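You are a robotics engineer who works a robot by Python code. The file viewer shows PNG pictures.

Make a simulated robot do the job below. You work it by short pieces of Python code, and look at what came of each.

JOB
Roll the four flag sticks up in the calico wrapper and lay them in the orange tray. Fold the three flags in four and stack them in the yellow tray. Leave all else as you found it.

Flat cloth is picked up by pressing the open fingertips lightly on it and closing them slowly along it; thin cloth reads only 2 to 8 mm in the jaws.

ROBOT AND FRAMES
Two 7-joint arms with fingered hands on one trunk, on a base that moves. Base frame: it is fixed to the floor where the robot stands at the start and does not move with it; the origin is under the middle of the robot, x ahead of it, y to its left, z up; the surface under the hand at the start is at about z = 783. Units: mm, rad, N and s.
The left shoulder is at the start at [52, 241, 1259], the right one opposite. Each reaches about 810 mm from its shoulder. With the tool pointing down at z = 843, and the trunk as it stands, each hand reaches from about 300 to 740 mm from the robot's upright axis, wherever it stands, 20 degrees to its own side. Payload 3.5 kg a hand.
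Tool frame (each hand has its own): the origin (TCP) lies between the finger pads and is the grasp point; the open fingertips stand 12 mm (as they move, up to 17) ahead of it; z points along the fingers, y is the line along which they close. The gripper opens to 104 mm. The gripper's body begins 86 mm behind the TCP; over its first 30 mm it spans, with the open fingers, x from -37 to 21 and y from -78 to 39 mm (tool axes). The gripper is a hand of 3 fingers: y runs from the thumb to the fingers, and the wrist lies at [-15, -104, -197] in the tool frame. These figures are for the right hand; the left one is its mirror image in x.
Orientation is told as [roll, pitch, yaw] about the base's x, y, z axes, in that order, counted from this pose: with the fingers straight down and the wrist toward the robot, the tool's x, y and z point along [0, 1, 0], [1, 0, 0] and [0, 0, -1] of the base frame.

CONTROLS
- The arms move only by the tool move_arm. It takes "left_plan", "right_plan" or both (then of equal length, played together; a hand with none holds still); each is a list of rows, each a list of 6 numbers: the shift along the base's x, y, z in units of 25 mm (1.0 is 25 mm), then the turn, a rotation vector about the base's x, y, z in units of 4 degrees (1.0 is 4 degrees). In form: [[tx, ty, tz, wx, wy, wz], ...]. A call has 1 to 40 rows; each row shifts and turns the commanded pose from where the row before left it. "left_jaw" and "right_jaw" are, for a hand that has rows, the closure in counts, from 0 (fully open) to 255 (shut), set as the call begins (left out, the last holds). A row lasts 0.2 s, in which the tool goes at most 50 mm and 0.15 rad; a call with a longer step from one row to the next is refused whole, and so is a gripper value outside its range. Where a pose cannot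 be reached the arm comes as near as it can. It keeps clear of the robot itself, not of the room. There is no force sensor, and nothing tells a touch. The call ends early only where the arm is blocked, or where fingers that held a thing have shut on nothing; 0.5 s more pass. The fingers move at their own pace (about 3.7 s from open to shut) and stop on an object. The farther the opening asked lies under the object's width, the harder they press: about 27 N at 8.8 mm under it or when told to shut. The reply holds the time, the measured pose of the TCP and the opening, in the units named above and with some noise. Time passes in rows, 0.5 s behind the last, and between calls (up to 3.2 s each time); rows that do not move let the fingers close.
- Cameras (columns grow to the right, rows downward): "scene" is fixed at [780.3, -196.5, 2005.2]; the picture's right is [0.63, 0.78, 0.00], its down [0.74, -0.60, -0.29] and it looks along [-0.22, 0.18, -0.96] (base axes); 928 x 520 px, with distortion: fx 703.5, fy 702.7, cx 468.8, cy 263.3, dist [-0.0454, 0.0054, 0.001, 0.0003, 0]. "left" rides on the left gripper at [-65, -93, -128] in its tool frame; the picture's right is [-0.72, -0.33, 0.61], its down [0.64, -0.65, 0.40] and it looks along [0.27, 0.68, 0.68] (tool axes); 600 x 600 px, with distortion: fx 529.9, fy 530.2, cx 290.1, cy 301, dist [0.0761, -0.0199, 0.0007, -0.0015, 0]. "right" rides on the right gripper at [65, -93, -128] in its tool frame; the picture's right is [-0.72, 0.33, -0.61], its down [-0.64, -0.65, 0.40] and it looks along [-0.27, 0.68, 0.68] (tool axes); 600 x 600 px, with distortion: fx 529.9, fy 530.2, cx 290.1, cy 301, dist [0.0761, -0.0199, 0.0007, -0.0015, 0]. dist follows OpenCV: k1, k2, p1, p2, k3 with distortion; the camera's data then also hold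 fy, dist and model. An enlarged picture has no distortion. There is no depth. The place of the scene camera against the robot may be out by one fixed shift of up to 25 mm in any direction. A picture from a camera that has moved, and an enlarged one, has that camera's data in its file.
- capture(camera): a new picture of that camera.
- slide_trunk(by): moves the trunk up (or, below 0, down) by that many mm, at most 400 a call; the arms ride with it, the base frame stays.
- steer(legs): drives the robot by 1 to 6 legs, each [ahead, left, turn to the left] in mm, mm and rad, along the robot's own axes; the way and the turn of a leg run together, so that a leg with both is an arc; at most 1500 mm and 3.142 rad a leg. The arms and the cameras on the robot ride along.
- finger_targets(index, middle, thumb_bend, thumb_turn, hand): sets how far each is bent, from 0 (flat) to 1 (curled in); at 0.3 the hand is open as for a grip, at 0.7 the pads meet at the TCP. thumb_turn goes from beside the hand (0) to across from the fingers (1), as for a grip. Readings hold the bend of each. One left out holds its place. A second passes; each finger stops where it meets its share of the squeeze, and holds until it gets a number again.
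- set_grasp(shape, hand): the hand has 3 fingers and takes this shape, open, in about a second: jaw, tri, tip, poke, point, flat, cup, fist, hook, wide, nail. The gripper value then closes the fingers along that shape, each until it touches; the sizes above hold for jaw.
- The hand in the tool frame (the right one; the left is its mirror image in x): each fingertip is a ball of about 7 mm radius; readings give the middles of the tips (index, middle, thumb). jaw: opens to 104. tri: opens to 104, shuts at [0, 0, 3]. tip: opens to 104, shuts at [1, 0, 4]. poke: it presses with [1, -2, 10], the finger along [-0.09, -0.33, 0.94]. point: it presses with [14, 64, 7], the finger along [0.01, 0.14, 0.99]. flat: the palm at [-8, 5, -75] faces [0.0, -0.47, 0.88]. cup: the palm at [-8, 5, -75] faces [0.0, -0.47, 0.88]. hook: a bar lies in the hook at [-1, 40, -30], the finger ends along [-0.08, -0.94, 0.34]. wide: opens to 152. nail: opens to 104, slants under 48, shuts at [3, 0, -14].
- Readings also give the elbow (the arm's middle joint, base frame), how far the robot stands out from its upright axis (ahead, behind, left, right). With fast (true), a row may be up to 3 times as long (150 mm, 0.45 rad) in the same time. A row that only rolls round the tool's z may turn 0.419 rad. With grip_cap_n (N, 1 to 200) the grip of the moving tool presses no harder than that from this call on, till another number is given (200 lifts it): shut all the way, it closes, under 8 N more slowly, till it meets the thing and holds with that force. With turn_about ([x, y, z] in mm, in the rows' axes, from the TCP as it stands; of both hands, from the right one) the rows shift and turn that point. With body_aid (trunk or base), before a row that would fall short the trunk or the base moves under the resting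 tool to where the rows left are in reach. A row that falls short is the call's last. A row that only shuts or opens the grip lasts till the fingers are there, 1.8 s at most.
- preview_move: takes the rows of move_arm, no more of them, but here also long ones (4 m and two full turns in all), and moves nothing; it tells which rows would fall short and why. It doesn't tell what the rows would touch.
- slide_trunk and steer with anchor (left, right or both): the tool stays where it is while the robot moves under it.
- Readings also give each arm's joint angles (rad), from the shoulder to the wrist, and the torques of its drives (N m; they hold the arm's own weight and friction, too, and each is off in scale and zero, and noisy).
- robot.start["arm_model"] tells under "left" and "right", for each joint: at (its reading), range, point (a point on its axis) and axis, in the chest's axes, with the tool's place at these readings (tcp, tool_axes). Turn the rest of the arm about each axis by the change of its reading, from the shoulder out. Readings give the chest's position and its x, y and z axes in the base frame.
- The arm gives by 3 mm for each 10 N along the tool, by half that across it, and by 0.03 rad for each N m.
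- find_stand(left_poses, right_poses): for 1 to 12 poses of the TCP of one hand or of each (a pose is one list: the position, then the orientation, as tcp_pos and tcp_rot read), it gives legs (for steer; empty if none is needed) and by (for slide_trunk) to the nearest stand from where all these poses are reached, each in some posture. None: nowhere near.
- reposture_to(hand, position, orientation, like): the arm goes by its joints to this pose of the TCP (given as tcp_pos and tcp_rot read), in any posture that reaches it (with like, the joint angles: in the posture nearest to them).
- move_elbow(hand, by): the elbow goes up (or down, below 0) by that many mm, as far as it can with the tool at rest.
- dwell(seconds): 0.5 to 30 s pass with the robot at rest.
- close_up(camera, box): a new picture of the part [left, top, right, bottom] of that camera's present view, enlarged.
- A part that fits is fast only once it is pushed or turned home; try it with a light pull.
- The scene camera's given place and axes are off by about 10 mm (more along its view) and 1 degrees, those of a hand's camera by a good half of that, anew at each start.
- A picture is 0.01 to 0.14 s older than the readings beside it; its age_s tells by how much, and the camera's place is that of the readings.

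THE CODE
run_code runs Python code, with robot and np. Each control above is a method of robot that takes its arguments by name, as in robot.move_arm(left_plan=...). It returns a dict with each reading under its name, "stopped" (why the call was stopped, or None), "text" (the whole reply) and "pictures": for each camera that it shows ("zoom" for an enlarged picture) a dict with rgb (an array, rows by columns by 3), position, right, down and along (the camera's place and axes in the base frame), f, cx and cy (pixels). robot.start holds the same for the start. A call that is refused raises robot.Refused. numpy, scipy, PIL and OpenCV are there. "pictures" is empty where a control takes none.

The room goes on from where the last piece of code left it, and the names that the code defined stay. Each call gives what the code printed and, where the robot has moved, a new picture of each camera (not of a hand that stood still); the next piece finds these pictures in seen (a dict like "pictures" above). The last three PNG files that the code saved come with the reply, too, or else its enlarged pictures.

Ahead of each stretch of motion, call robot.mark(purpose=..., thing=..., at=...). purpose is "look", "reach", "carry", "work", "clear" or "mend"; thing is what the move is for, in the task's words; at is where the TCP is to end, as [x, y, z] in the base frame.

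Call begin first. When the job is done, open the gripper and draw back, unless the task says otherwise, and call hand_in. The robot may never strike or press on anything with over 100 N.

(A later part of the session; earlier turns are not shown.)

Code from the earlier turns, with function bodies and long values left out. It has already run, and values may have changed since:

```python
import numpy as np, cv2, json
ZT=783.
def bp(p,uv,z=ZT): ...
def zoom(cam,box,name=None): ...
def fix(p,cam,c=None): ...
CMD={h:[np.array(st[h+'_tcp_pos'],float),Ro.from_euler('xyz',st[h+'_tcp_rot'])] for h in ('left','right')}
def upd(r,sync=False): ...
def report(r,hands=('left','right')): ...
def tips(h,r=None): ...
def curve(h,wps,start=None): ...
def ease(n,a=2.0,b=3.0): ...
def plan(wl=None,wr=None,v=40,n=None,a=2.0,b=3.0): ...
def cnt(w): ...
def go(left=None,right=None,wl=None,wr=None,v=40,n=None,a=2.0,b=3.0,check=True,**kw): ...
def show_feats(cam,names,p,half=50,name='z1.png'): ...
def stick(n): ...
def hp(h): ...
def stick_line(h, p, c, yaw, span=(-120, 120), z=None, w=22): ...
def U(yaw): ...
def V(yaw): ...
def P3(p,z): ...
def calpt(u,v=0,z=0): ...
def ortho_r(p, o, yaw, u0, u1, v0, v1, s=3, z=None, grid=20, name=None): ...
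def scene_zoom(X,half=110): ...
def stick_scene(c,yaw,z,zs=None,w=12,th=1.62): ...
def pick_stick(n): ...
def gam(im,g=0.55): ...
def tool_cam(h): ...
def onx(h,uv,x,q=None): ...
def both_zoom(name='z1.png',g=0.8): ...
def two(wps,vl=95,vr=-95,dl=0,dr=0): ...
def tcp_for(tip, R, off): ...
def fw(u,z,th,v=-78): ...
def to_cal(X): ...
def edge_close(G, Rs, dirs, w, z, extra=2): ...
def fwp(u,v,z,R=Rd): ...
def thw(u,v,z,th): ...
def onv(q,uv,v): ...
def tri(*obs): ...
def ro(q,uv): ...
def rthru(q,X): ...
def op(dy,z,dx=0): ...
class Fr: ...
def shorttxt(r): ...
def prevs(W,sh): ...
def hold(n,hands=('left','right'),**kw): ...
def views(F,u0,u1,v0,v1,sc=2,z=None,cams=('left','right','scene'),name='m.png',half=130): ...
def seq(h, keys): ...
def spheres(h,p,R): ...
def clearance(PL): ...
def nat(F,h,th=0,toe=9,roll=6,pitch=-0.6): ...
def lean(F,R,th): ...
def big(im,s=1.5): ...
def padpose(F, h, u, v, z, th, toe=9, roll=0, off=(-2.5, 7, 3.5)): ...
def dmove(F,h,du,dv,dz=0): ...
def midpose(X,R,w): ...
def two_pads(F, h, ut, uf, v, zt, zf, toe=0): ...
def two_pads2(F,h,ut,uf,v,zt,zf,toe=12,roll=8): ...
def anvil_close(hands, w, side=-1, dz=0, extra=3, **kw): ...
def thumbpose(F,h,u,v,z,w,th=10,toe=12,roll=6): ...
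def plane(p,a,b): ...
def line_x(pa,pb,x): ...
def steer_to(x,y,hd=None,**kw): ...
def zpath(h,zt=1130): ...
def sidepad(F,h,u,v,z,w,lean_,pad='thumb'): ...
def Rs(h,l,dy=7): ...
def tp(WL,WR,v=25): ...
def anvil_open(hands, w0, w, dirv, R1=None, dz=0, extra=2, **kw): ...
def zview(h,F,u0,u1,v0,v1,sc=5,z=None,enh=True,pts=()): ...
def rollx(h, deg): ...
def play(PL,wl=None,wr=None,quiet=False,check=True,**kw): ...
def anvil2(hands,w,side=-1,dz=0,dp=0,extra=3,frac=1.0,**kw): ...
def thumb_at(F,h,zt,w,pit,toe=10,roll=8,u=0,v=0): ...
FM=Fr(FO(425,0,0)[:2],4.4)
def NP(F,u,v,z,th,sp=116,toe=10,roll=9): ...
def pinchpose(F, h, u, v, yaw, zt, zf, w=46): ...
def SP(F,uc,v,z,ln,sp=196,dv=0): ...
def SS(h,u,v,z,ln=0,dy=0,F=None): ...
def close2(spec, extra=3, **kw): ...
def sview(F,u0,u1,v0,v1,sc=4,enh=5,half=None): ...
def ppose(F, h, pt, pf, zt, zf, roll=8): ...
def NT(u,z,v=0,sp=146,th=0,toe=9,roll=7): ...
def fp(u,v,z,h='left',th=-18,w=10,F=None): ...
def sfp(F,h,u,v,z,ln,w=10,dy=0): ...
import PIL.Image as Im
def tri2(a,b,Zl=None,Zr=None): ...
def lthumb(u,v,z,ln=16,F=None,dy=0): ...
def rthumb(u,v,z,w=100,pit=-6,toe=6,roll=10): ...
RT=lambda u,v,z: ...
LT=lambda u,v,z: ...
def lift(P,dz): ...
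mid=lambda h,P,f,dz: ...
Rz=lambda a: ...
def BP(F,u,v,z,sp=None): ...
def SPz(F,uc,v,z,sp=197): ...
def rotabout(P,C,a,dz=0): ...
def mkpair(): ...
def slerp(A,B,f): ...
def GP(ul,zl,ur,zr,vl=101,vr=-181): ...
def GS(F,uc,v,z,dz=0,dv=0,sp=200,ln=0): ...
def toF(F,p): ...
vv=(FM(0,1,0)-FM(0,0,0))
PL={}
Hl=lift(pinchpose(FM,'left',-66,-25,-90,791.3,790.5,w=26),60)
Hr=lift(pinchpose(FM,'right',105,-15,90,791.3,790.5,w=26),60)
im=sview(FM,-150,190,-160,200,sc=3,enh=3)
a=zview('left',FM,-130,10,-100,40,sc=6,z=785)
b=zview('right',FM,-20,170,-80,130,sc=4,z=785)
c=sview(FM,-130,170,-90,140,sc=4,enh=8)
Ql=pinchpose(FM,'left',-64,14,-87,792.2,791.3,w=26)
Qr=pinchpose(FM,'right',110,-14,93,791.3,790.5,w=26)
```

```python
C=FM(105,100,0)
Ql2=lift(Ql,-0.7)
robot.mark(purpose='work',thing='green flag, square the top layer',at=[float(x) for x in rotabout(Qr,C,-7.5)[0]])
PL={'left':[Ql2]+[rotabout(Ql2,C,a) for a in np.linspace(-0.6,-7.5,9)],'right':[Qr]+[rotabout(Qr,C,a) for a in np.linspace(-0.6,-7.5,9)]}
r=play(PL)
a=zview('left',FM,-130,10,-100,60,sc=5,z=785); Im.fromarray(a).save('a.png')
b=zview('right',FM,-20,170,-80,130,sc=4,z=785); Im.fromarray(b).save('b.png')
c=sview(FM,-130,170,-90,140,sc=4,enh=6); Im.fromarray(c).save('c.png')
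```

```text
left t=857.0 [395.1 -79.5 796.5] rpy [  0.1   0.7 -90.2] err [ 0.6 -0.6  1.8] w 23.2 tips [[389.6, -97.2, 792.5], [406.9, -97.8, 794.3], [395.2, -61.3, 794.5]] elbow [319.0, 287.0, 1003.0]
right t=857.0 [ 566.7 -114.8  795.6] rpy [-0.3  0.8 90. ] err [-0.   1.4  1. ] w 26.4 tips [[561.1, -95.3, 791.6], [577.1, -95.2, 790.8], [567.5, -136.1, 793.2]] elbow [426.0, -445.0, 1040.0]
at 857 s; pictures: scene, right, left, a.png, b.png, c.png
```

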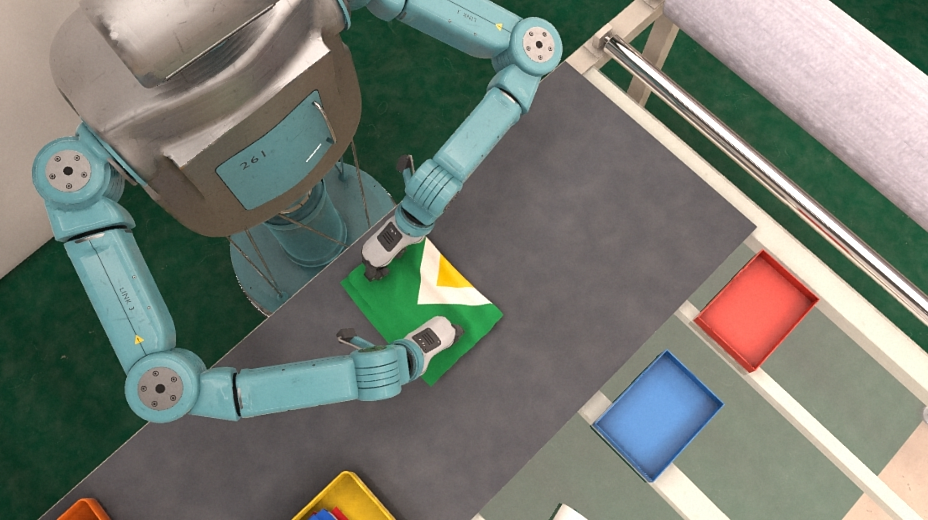

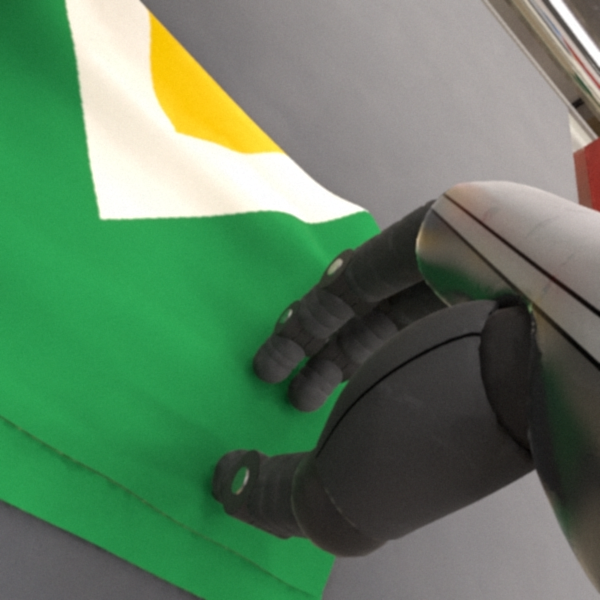

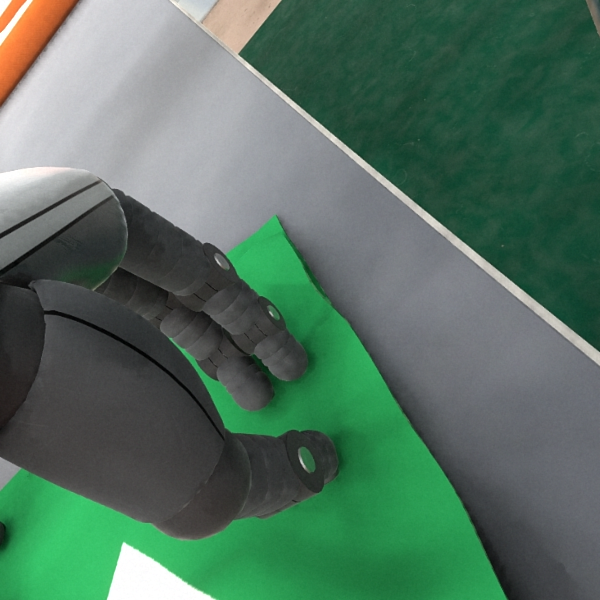

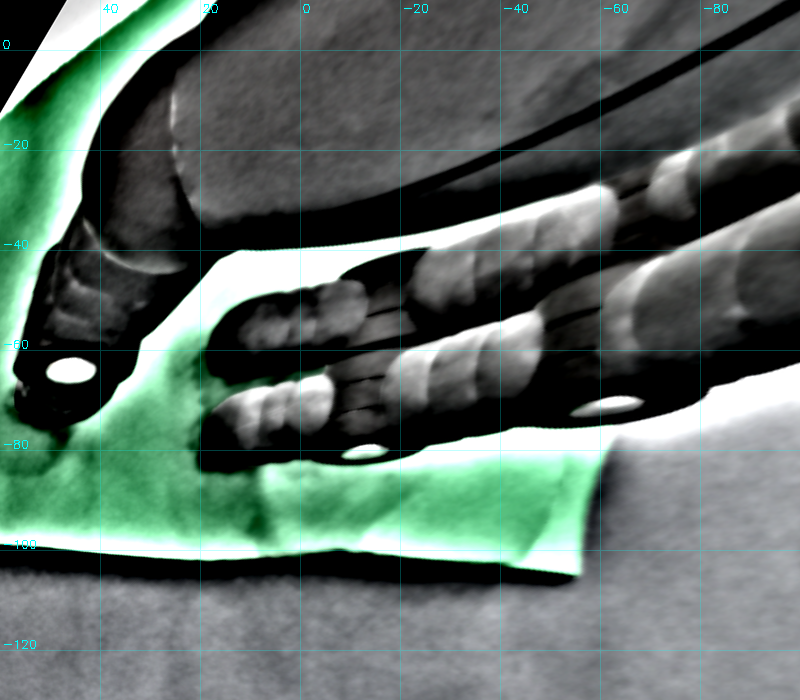

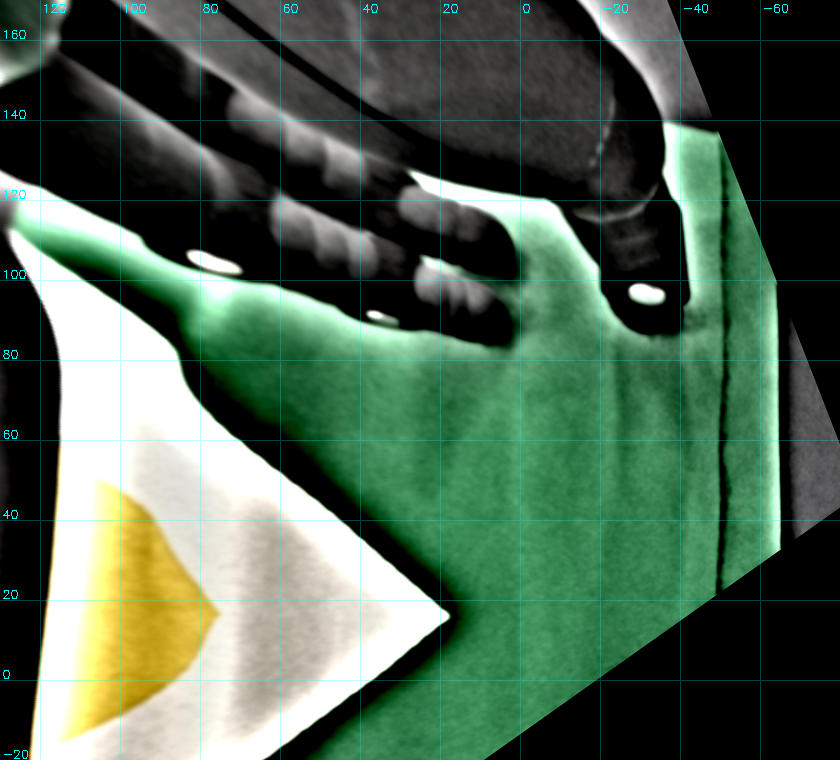

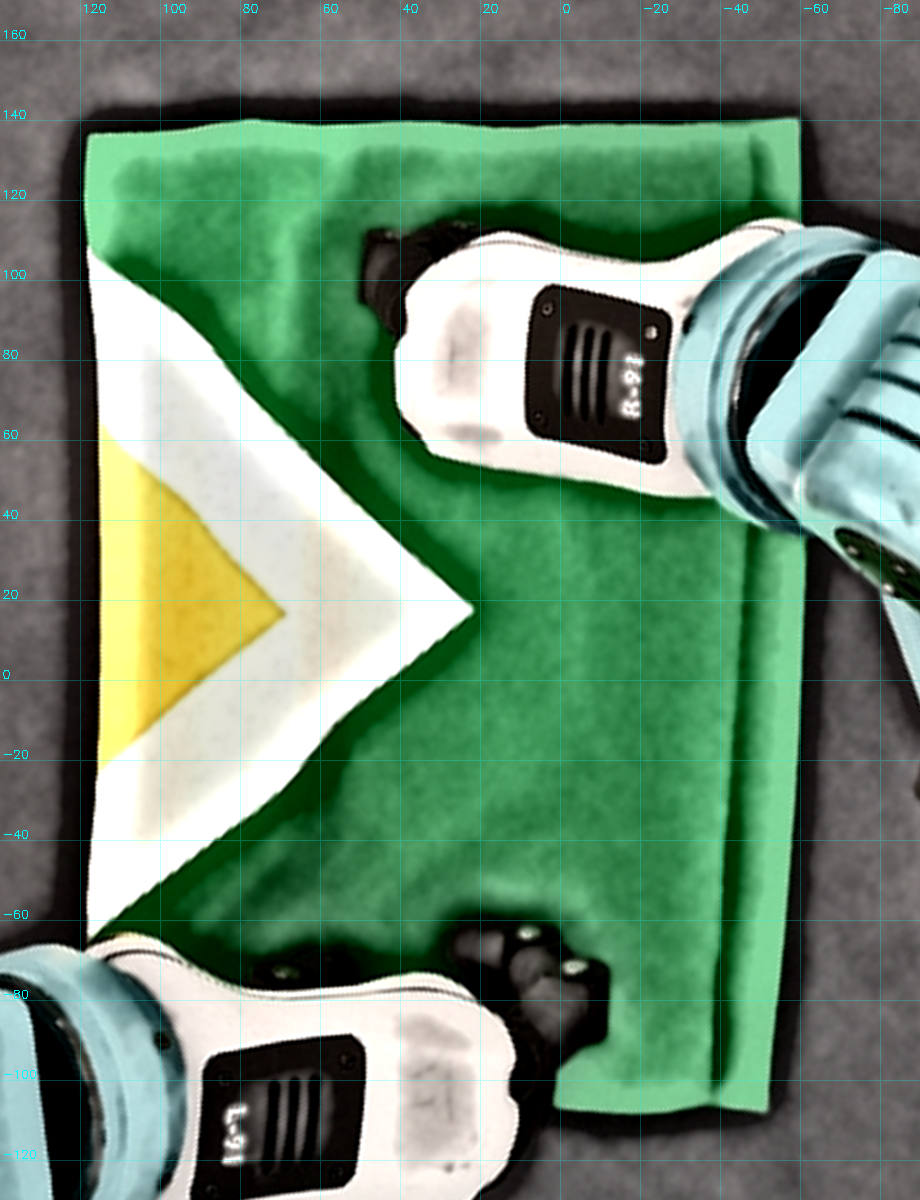

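```python
El=rotabout(Ql2,C,-8.2); Er=rotabout(Qr,C,-8.2)
El=(El[0]+vv*1.5,El[1]); Er=(Er[0]+vv*1.5,Er[1])
PL={'left':[El,El,lift(El,3),lift(El,12),lift(El,30)],'right':[Er,Er,lift(Er,3),lift(Er,12),lift(Er,30)]}
r=play(PL)
H=NP(FM,20,26,872,0,sp=176)
PL,n,t,mc=tp([H[0]],[H[1]],v=28); print(n,t,mc)
if t=='OK' and mc>10:
    robot.mark(purpose='reach',thing='green flag, second fold',at=[float(x) for x in H[1][0]])
    r=play(PL,wl=53,wr=53)
c=sview(FM,-130,170,-100,160,sc=4,enh=6); Im.fromarray(c).save('c.png')
```

```text
left t=858.5 [393.9 -74.8 825.4] rpy [  0.1   0.8 -90.7] err [0.5 0.5 0.6] w 23.6 tips [[387.6, -93.4, 820.6], [404.4, -94.7, 821.4], [394.6, -54.9, 822.2]] elbow [324.0, 293.0, 1019.9]
right t=858.5 [ 564.6 -113.7  823.9] rpy [-0.1  0.6 89.2] err [-0.6  1.  -0.7] w 26.4 tips [[559.3, -94.1, 820.0], [575.3, -94.2, 819.1], [565.1, -135.0, 821.4]] elbow [429.0, -451.0, 1053.0]
21 OK 60
left t=863.1 [482.5   6.3 873.4] rpy [-9.   0.1 -5.4] err [0.4 1.  1.4] w 51.2 tips [[514.8, -3.7, 870.2], [516.7, 12.2, 868.2], [448.6, 9.3, 870.3]] elbow [290.0, 319.0, 1007.0]
right t=863.1 [ 494.4 -168.9  872.1] rpy [ 9.  -0.1 14.4] err [-1.2  1.3  0.1] w 51.2 tips [[524.5, -154.4, 869.0], [529.0, -170.7, 866.6], [461.5, -177.1, 869.1]] elbow [395.0, -518.0, 1043.0]
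at 863 s; pictures: scene, right, left, c.png
```

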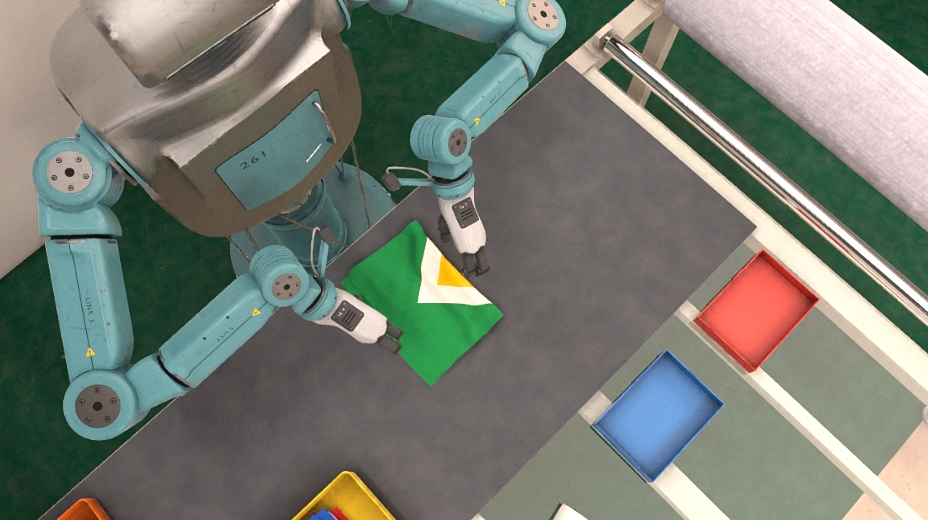

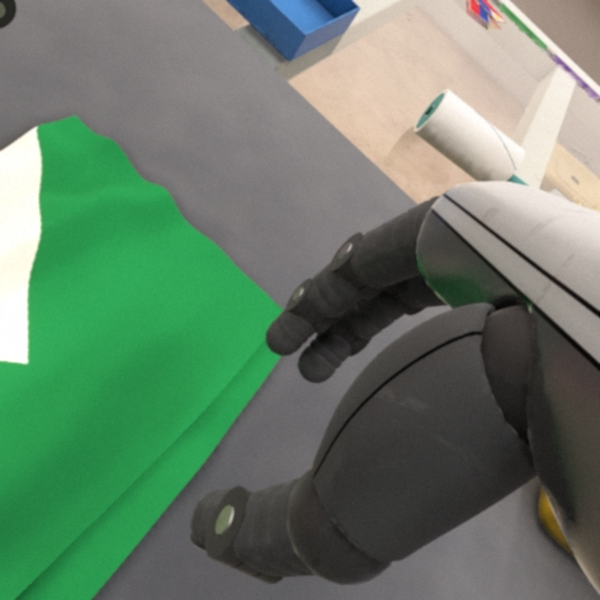

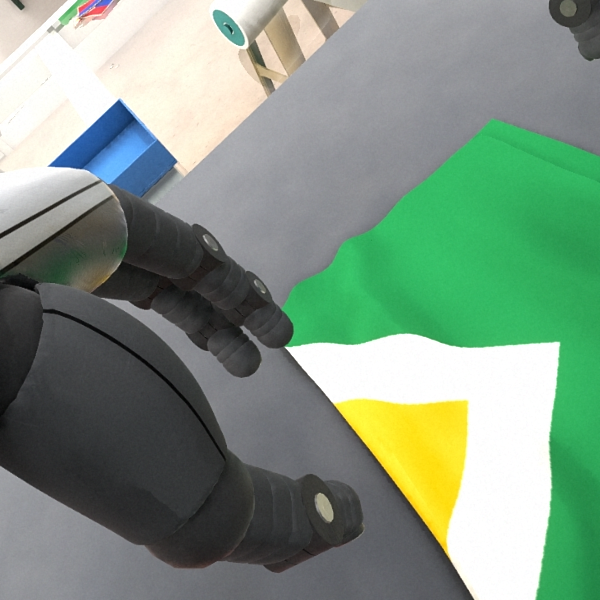

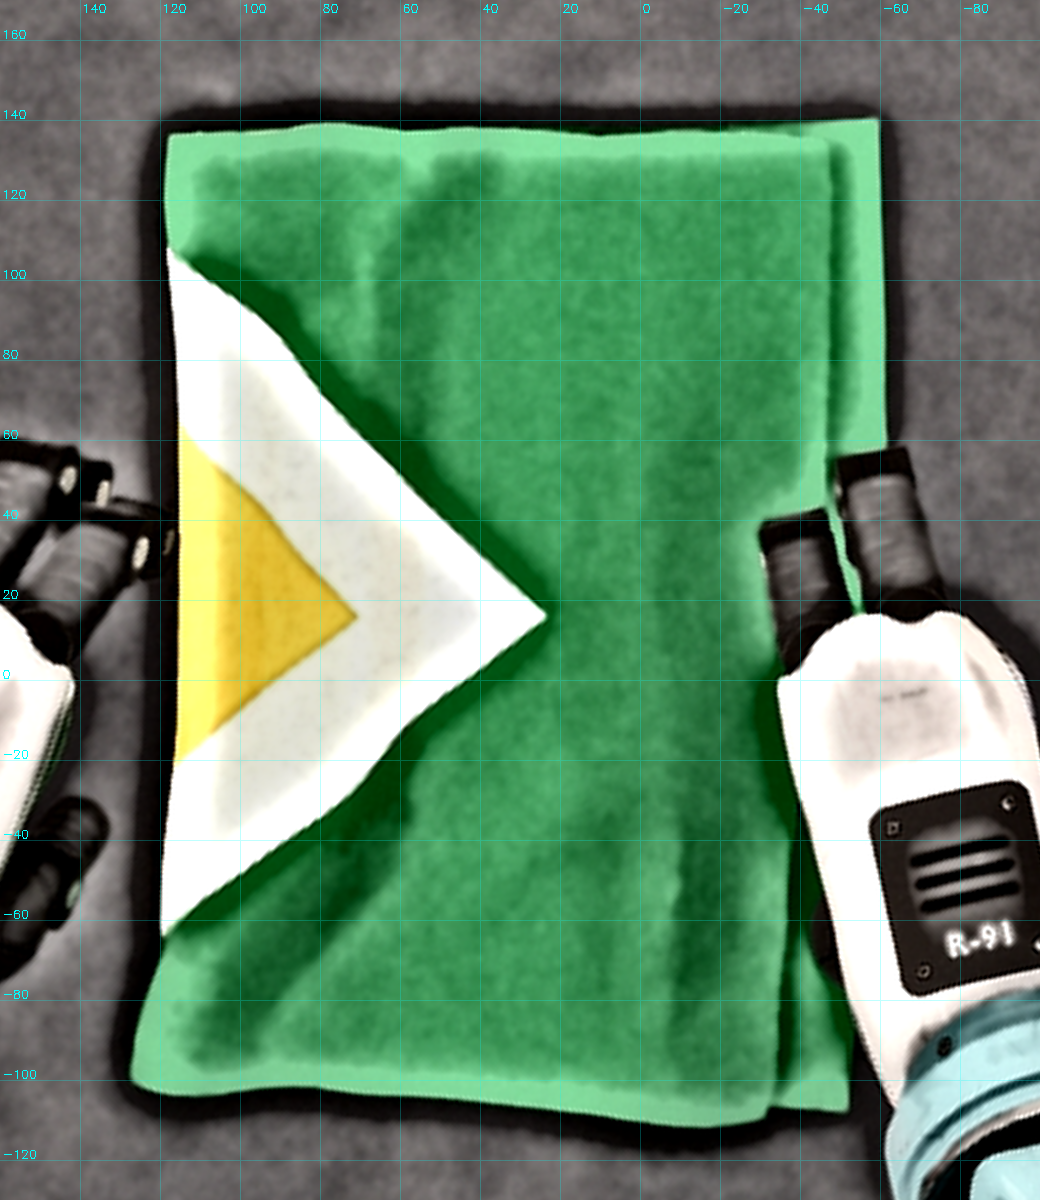

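```python
a=zview('right',FM,-40,150,-90,10,sc=6,z=785); Im.fromarray(a).save('a.png')
b=zview('left',FM,-40,150,30,140,sc=6,z=787); Im.fromarray(b).save('b.png')
```

```text
at 863 s; pictures: a.png, b.png
```

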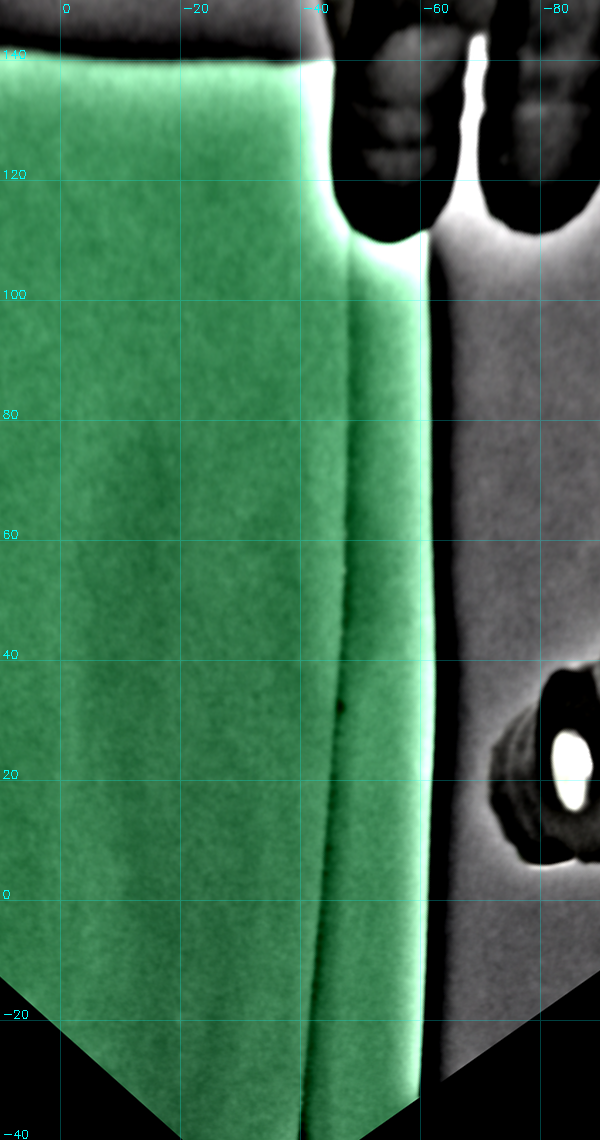

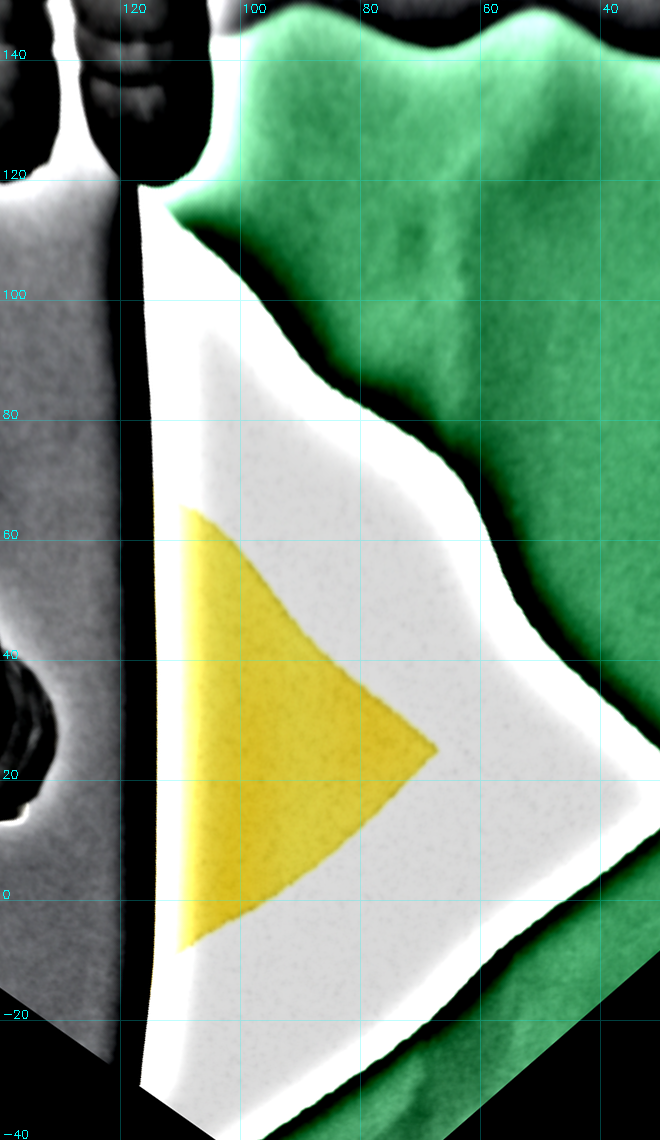

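```python
(Gr,wr_),(Gl,wl_)=ppose(FM,'right',(-12,-53.0),(54,-55.3),790.3,789.0),ppose(FM,'left',(-12,104.5),(54,104),791.0,790.0)
print(wr_,wl_)
robot.mark(purpose='reach',thing='green flag, second fold',at=[float(x) for x in Gr[0]])
r=go(left=[lift(Gl,18),Gl],right=[lift(Gr,18),Gr],v=16)
print(toF(FM,tips('left')),toF(FM,tips('right')))
```

```text
50.61750916612213 50.5787983908738
left t=865.0 [483.9  -8.5 797.1] rpy [-7.9 -0.8 -5.4] err [0.6 0.8 2.2] w 51.2 tips [[517.1, -18.2, 794.7], [518.2, -2.5, 792.7], [450.1, -5.5, 793.4]] elbow [279.0, 303.0, 973.0]
right t=865.0 [ 494.2 -156.   796. ] rpy [ 8.1 -0.8 11.8] err [-0.7  1.4  2. ] w 51.2 tips [[525.0, -142.9, 793.1], [528.7, -159.7, 791.7], [461.0, -162.7, 792.6]] elbow [387.0, -499.0, 1001.0]
[[ 53.1  87.9 794.7]
 [ 55.4 103.5 792.7]
 [-12.7 105.7 793.4]] [[ 51.5 -37.  793.1]
 [ 53.9 -54.  791.7]
 [-13.9 -51.9 792.6]]
at 865 s; pictures: scene, right, left
```

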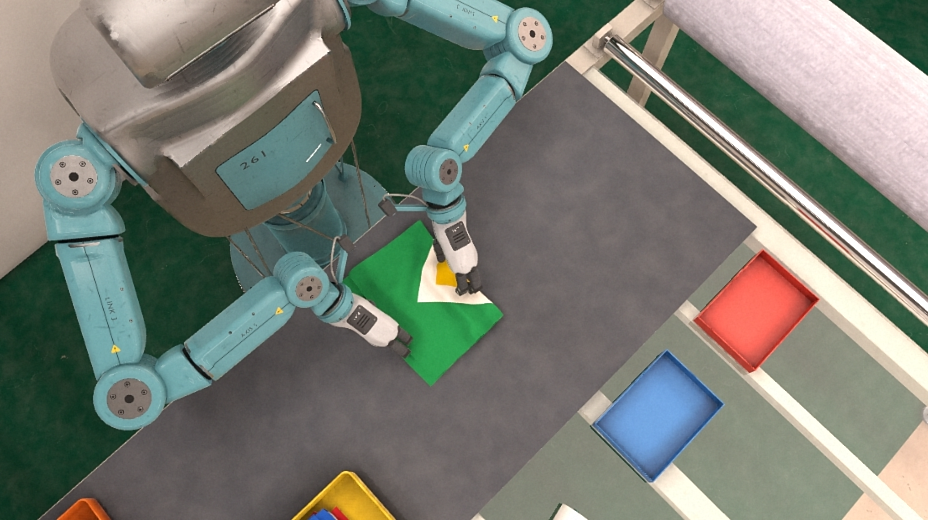

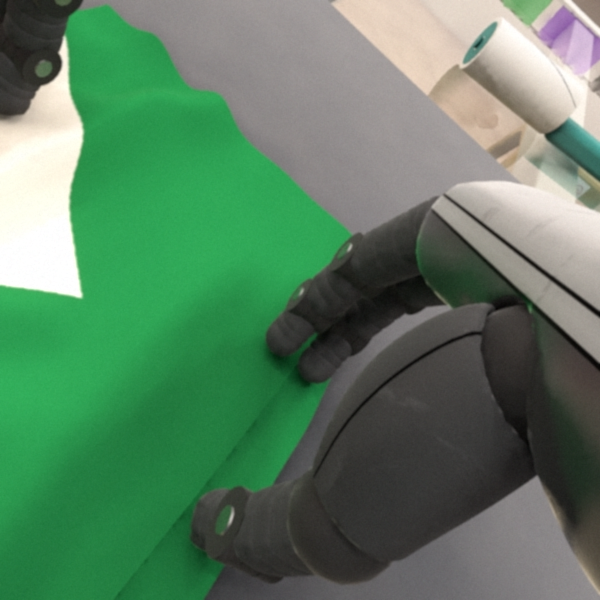

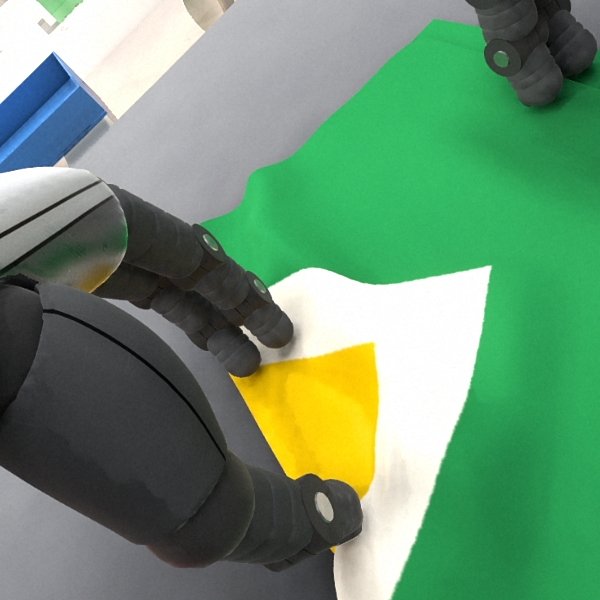

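```python
r=close2({'left':(52,0,-0.8,0,0),'right':(52,0,0,0,0)},grip_cap_n=15)
c=sview(FM,-130,170,-100,160,sc=4,enh=5); Im.fromarray(c).save('c.png')
print(toF(FM,tips('left')),toF(FM,tips('right')))
```

```text
left t=870.1 [484.3  -8.7 797.6] rpy [-8.  -1.  -5.5] err [1.  0.6 3.5] w 0.0 tips [[483.9, -19.7, 794.8], [489.5, 1.0, 793.3], [473.1, -9.3, 793.8]] elbow [278.0, 304.0, 972.0]
right t=870.1 [ 494.3 -155.4  796.7] rpy [ 8.3 -0.9 11.8] err [-0.6  2.   2.7] w 4.0 tips [[501.9, -146.7, 792.5], [515.2, -160.5, 794.0], [490.3, -157.4, 793.6]] elbow [387.0, -499.0, 1001.0]
[[ 19.9  88.9 794.8]
 [ 27.1 109.2 793.3]
 [  9.9 100.1 793.8]] [[ 28.2 -39.  792.5]
 [ 40.3 -53.8 794. ]
 [ 15.7 -48.9 793.6]]
at 870 s; pictures: scene, right, left, c.png
```

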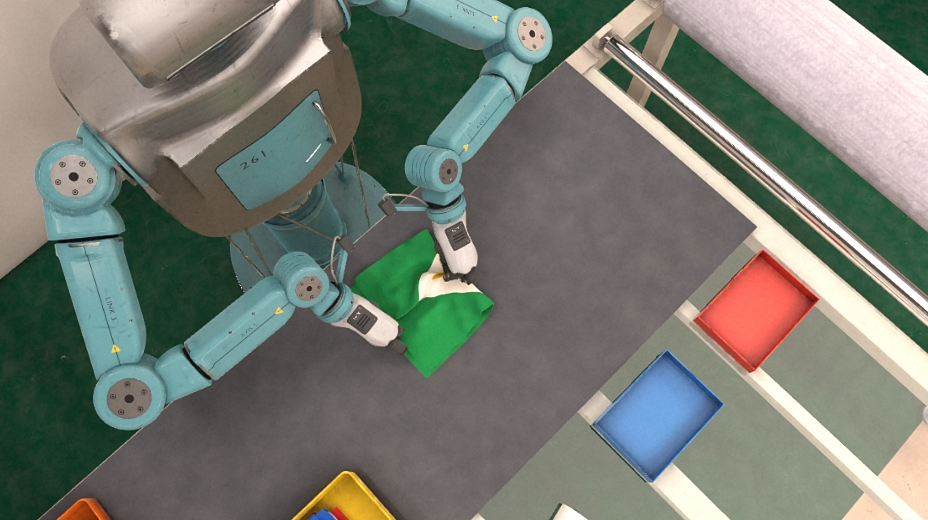

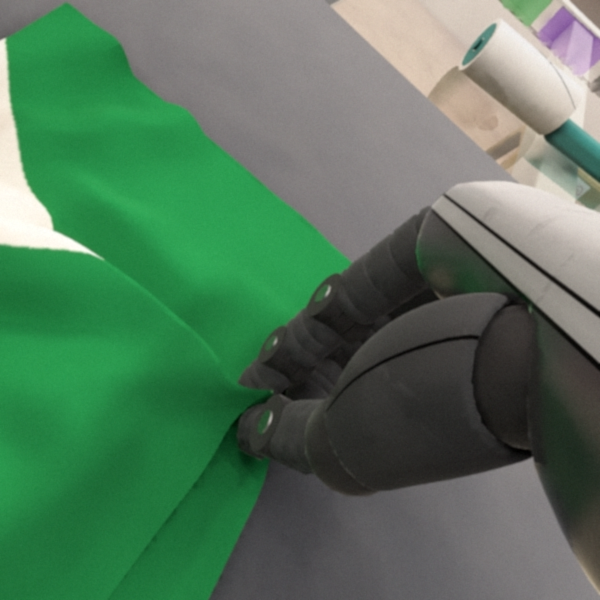

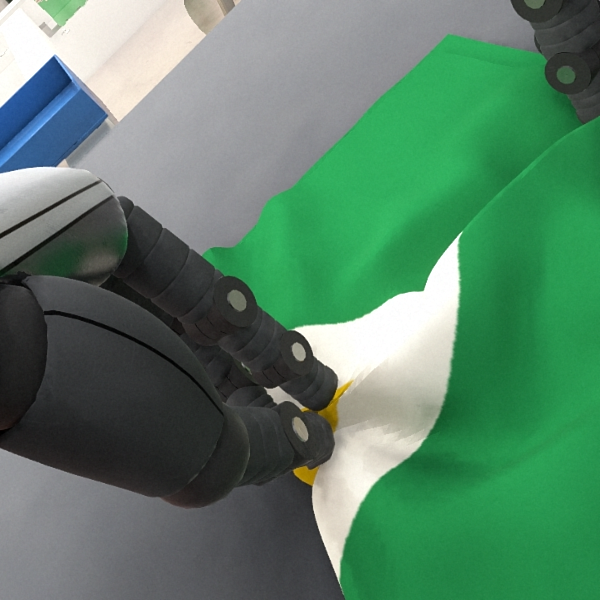

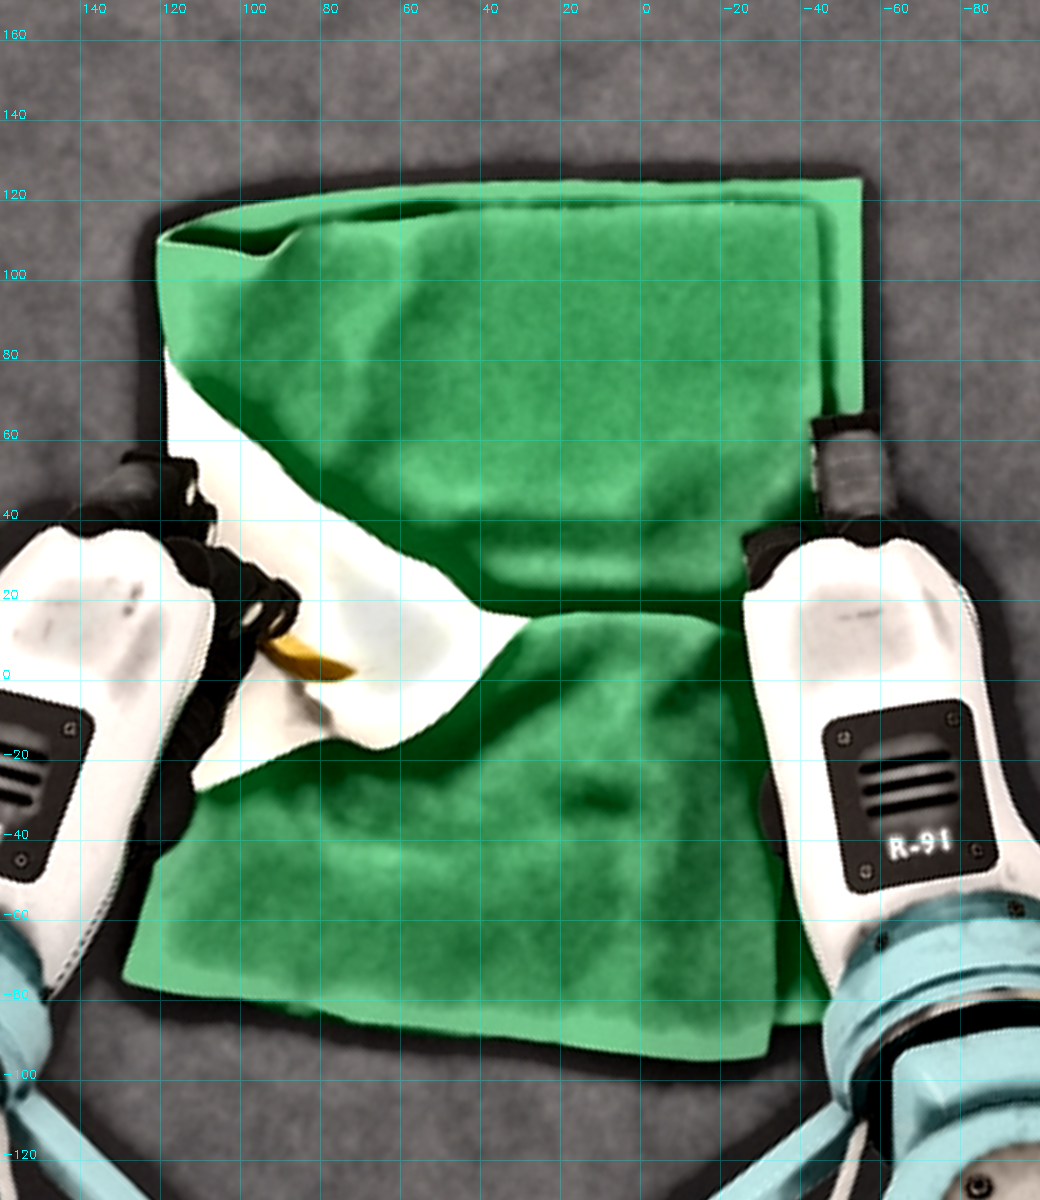

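```python
robot.mark(purpose='work',thing='green flag, second fold',at=[float(x) for x in CMD['right'][0]+[0,0,50]])
PL={h:seq(h,[(2,CMD[h][0]+[0,0,4],CMD[h][1]),(2,CMD[h][0]+[0,0,6],CMD[h][1]),(2,CMD[h][0]+[0,0,18],CMD[h][1]),(3,CMD[h][0]+[0,0,52],CMD[h][1])]) for h in ('left','right')}
r=play(PL)
c=sview(FM,-130,170,-100,160,sc=4,enh=5); Im.fromarray(c).save('c.png')
print(toF(FM,tips('left')),toF(FM,tips('right')))
```

```text
left t=872.4 [483.3  -8.  847.3] rpy [-7.9 -0.8 -5.5] err [0.  1.3 1.2] w 0.0 tips [[482.8, -15.6, 845.0], [488.3, 3.1, 842.0], [483.1, -4.8, 847.5]] elbow [292.0, 305.0, 989.0]
right t=872.4 [ 493.9 -156.7  845.9] rpy [ 8.1 -0.6 11.8] err [-1.   0.7 -0.1] w 3.6 tips [[500.8, -147.4, 842.5], [514.8, -161.8, 843.2], [492.2, -158.4, 844.3]] elbow [397.0, -500.0, 1021.0]
[[ 19.1  93.1 845. ]
 [ 26.  111.3 842. ]
 [ 20.3 103.8 847.5]] [[ 26.9 -39.7 842.5]
 [ 39.8 -55.1 843.2]
 [ 17.6 -50.  844.3]]
at 872 s; pictures: scene, right, left, c.png
```

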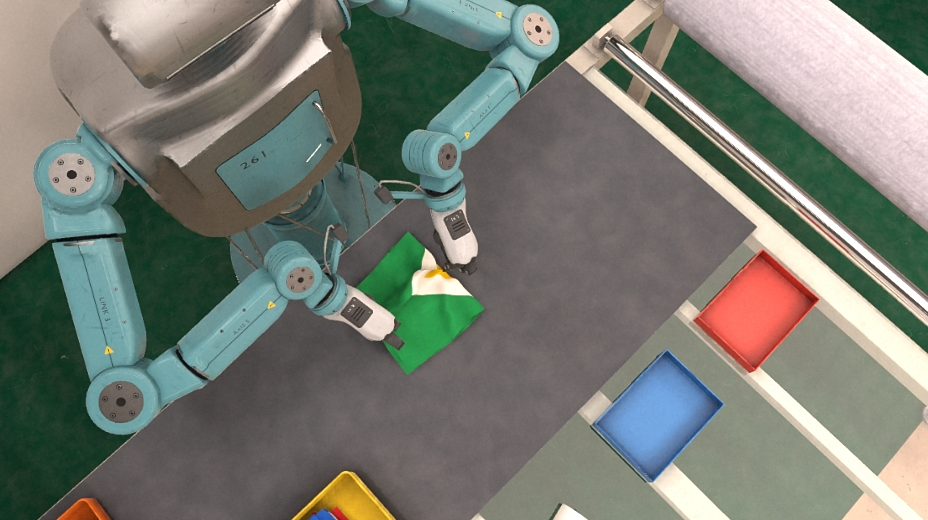

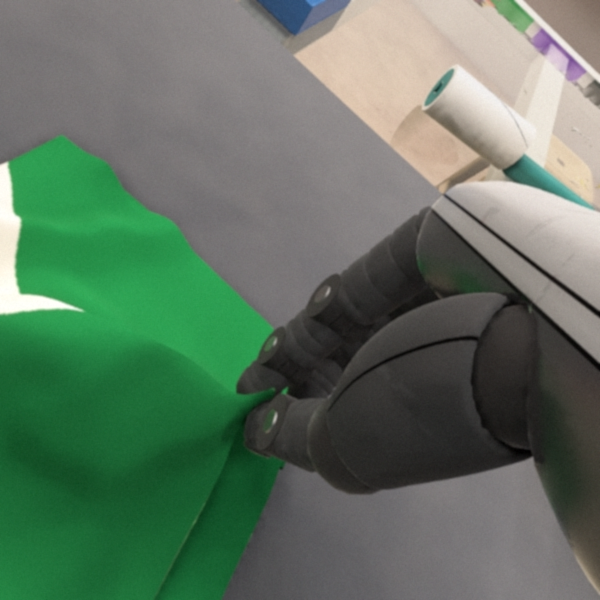

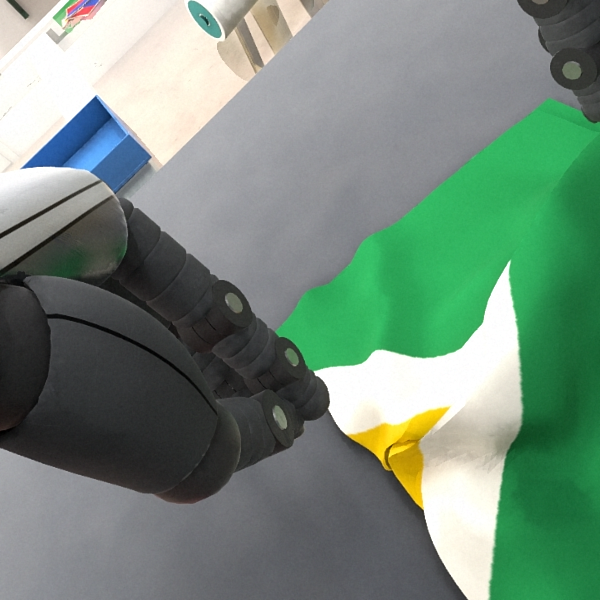

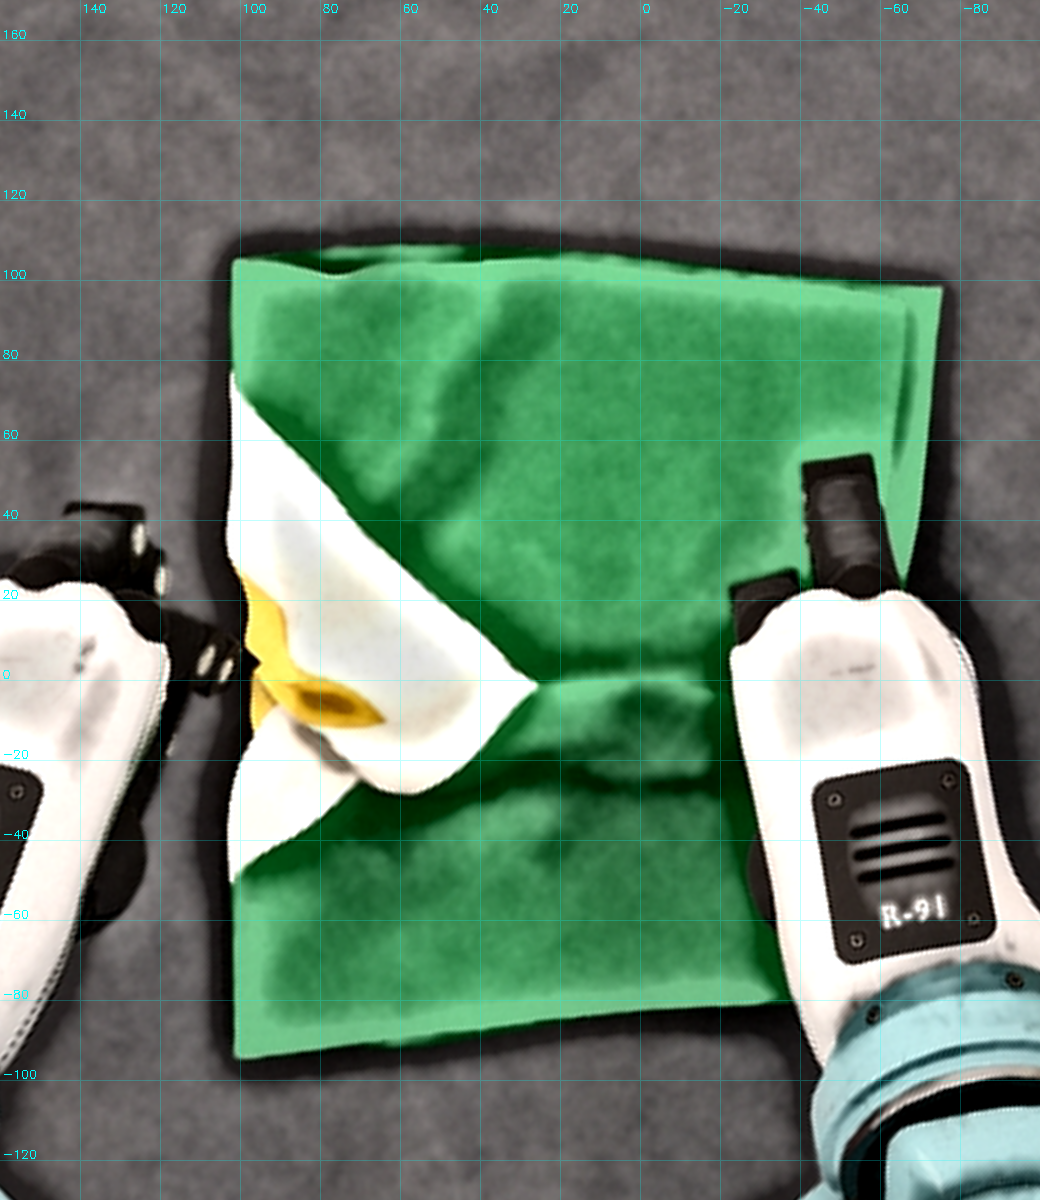

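```python
a=zoom('left',[310,330,540,580]); Im.fromarray(a['rgb']).save('a.png')
b=scene_zoom(FM(5,75,ZT+10),30); Im.fromarray(b['rgb']).save('b.png')
pl=fix(hp('left'),'left')
for px in [(385,470),(390,445),(447,408),(421,440),(424,510),(347,434),(330,412),(511,261),(520,420),(490,595)]:
    print(px,[toF(FM,bp(pl,[px],z))[0].tolist() for z in (787,800,812)])
```

```text
(385, 470) [[15.1, 97.6, 787.0], [8.7, 95.7, 800.0], [2.8, 94.1, 812.0]]
(390, 445) [[21.2, 90.0, 787.0], [14.4, 88.6, 800.0], [8.2, 87.4, 812.0]]
(447, 408) [[16.7, 63.7, 787.0], [10.2, 64.1, 800.0], [4.2, 64.5, 812.0]]
(421, 440) [[14.2, 79.4, 787.0], [7.9, 78.8, 800.0], [2.0, 78.2, 812.0]]
(424, 510) [[-5.5, 95.1, 787.0], [-10.5, 93.5, 800.0], [-15.1, 91.9, 812.0]]
(347, 434) [[37.8, 101.1, 787.0], [29.9, 99.1, 800.0], [22.6, 97.1, 812.0]]
(330, 412) [[51.4, 101.4, 787.0], [42.6, 99.3, 800.0], [34.5, 97.3, 812.0]]
(511, 261) [[45.9, 1.6, 787.0], [37.4, 6.1, 800.0], [29.6, 10.3, 812.0]]
(520, 420) [[-4.6, 48.4, 787.0], [-9.7, 49.8, 800.0], [-14.4, 51.1, 812.0]]
(490, 595) [[-37.1, 95.1, 787.0], [-40.0, 93.4, 800.0], [-42.7, 91.9, 812.0]]
at 872 s; pictures: a.png, b.png
```

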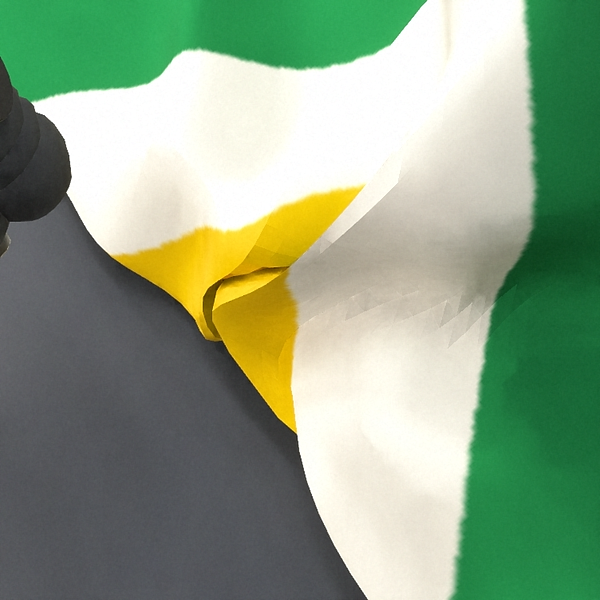

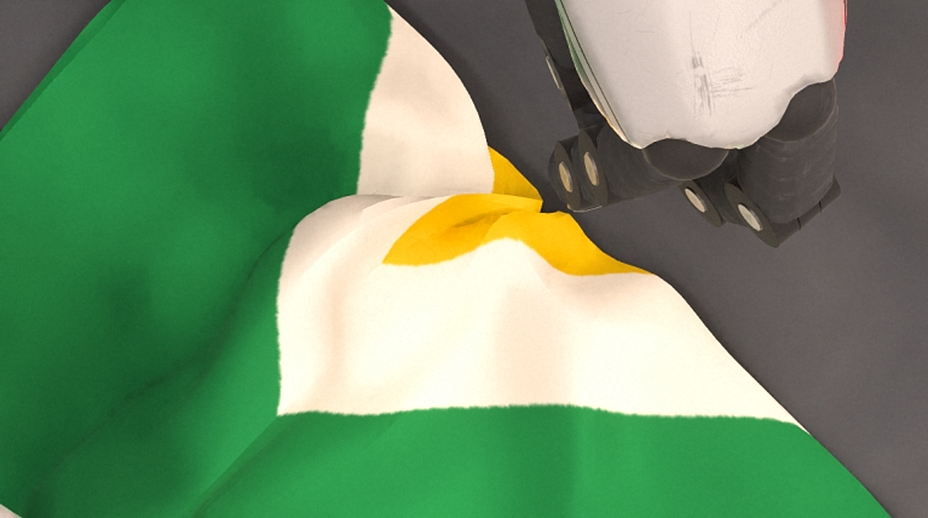

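```python
Gl,wl_=ppose(FM,'left',(-24,85),(42,87),791.2,790.3)
robot.mark(purpose='mend',thing='green flag, left pinch anew',at=[float(x) for x in Gl[0]])
PL={'left':seq('left',[(8,Gl[0]+[0,0,36],Gl[1]),(4,Gl[0]+[0,0,12],Gl[1]),(4,Gl[0],Gl[1])])}
print(min(clearance({'left':PL['left'],'right':[CMD['right']]*len(PL['left'])})))
r=play(PL,wl=52)
c=sview(FM,-130,170,-100,160,sc=4,enh=5); Im.fromarray(c).save('c.png')
print(toF(FM,tips('left')))
```

```text
23
left t=876.0 [473.8 -27.5 797. ] rpy [-7.9 -1.1 -3.5] err [0.9 1.  1.9] w 51.6 tips [[506.3, -35.2, 794.2], [507.3, -19.2, 791.4], [440.6, -25.3, 793.3]] elbow [285.0, 287.0, 962.0]
[[ 41.1  71.7 794.2]
 [ 43.3  87.7 791.4]
 [-23.7  86.7 793.3]]
at 876 s; pictures: scene, left, c.png
```

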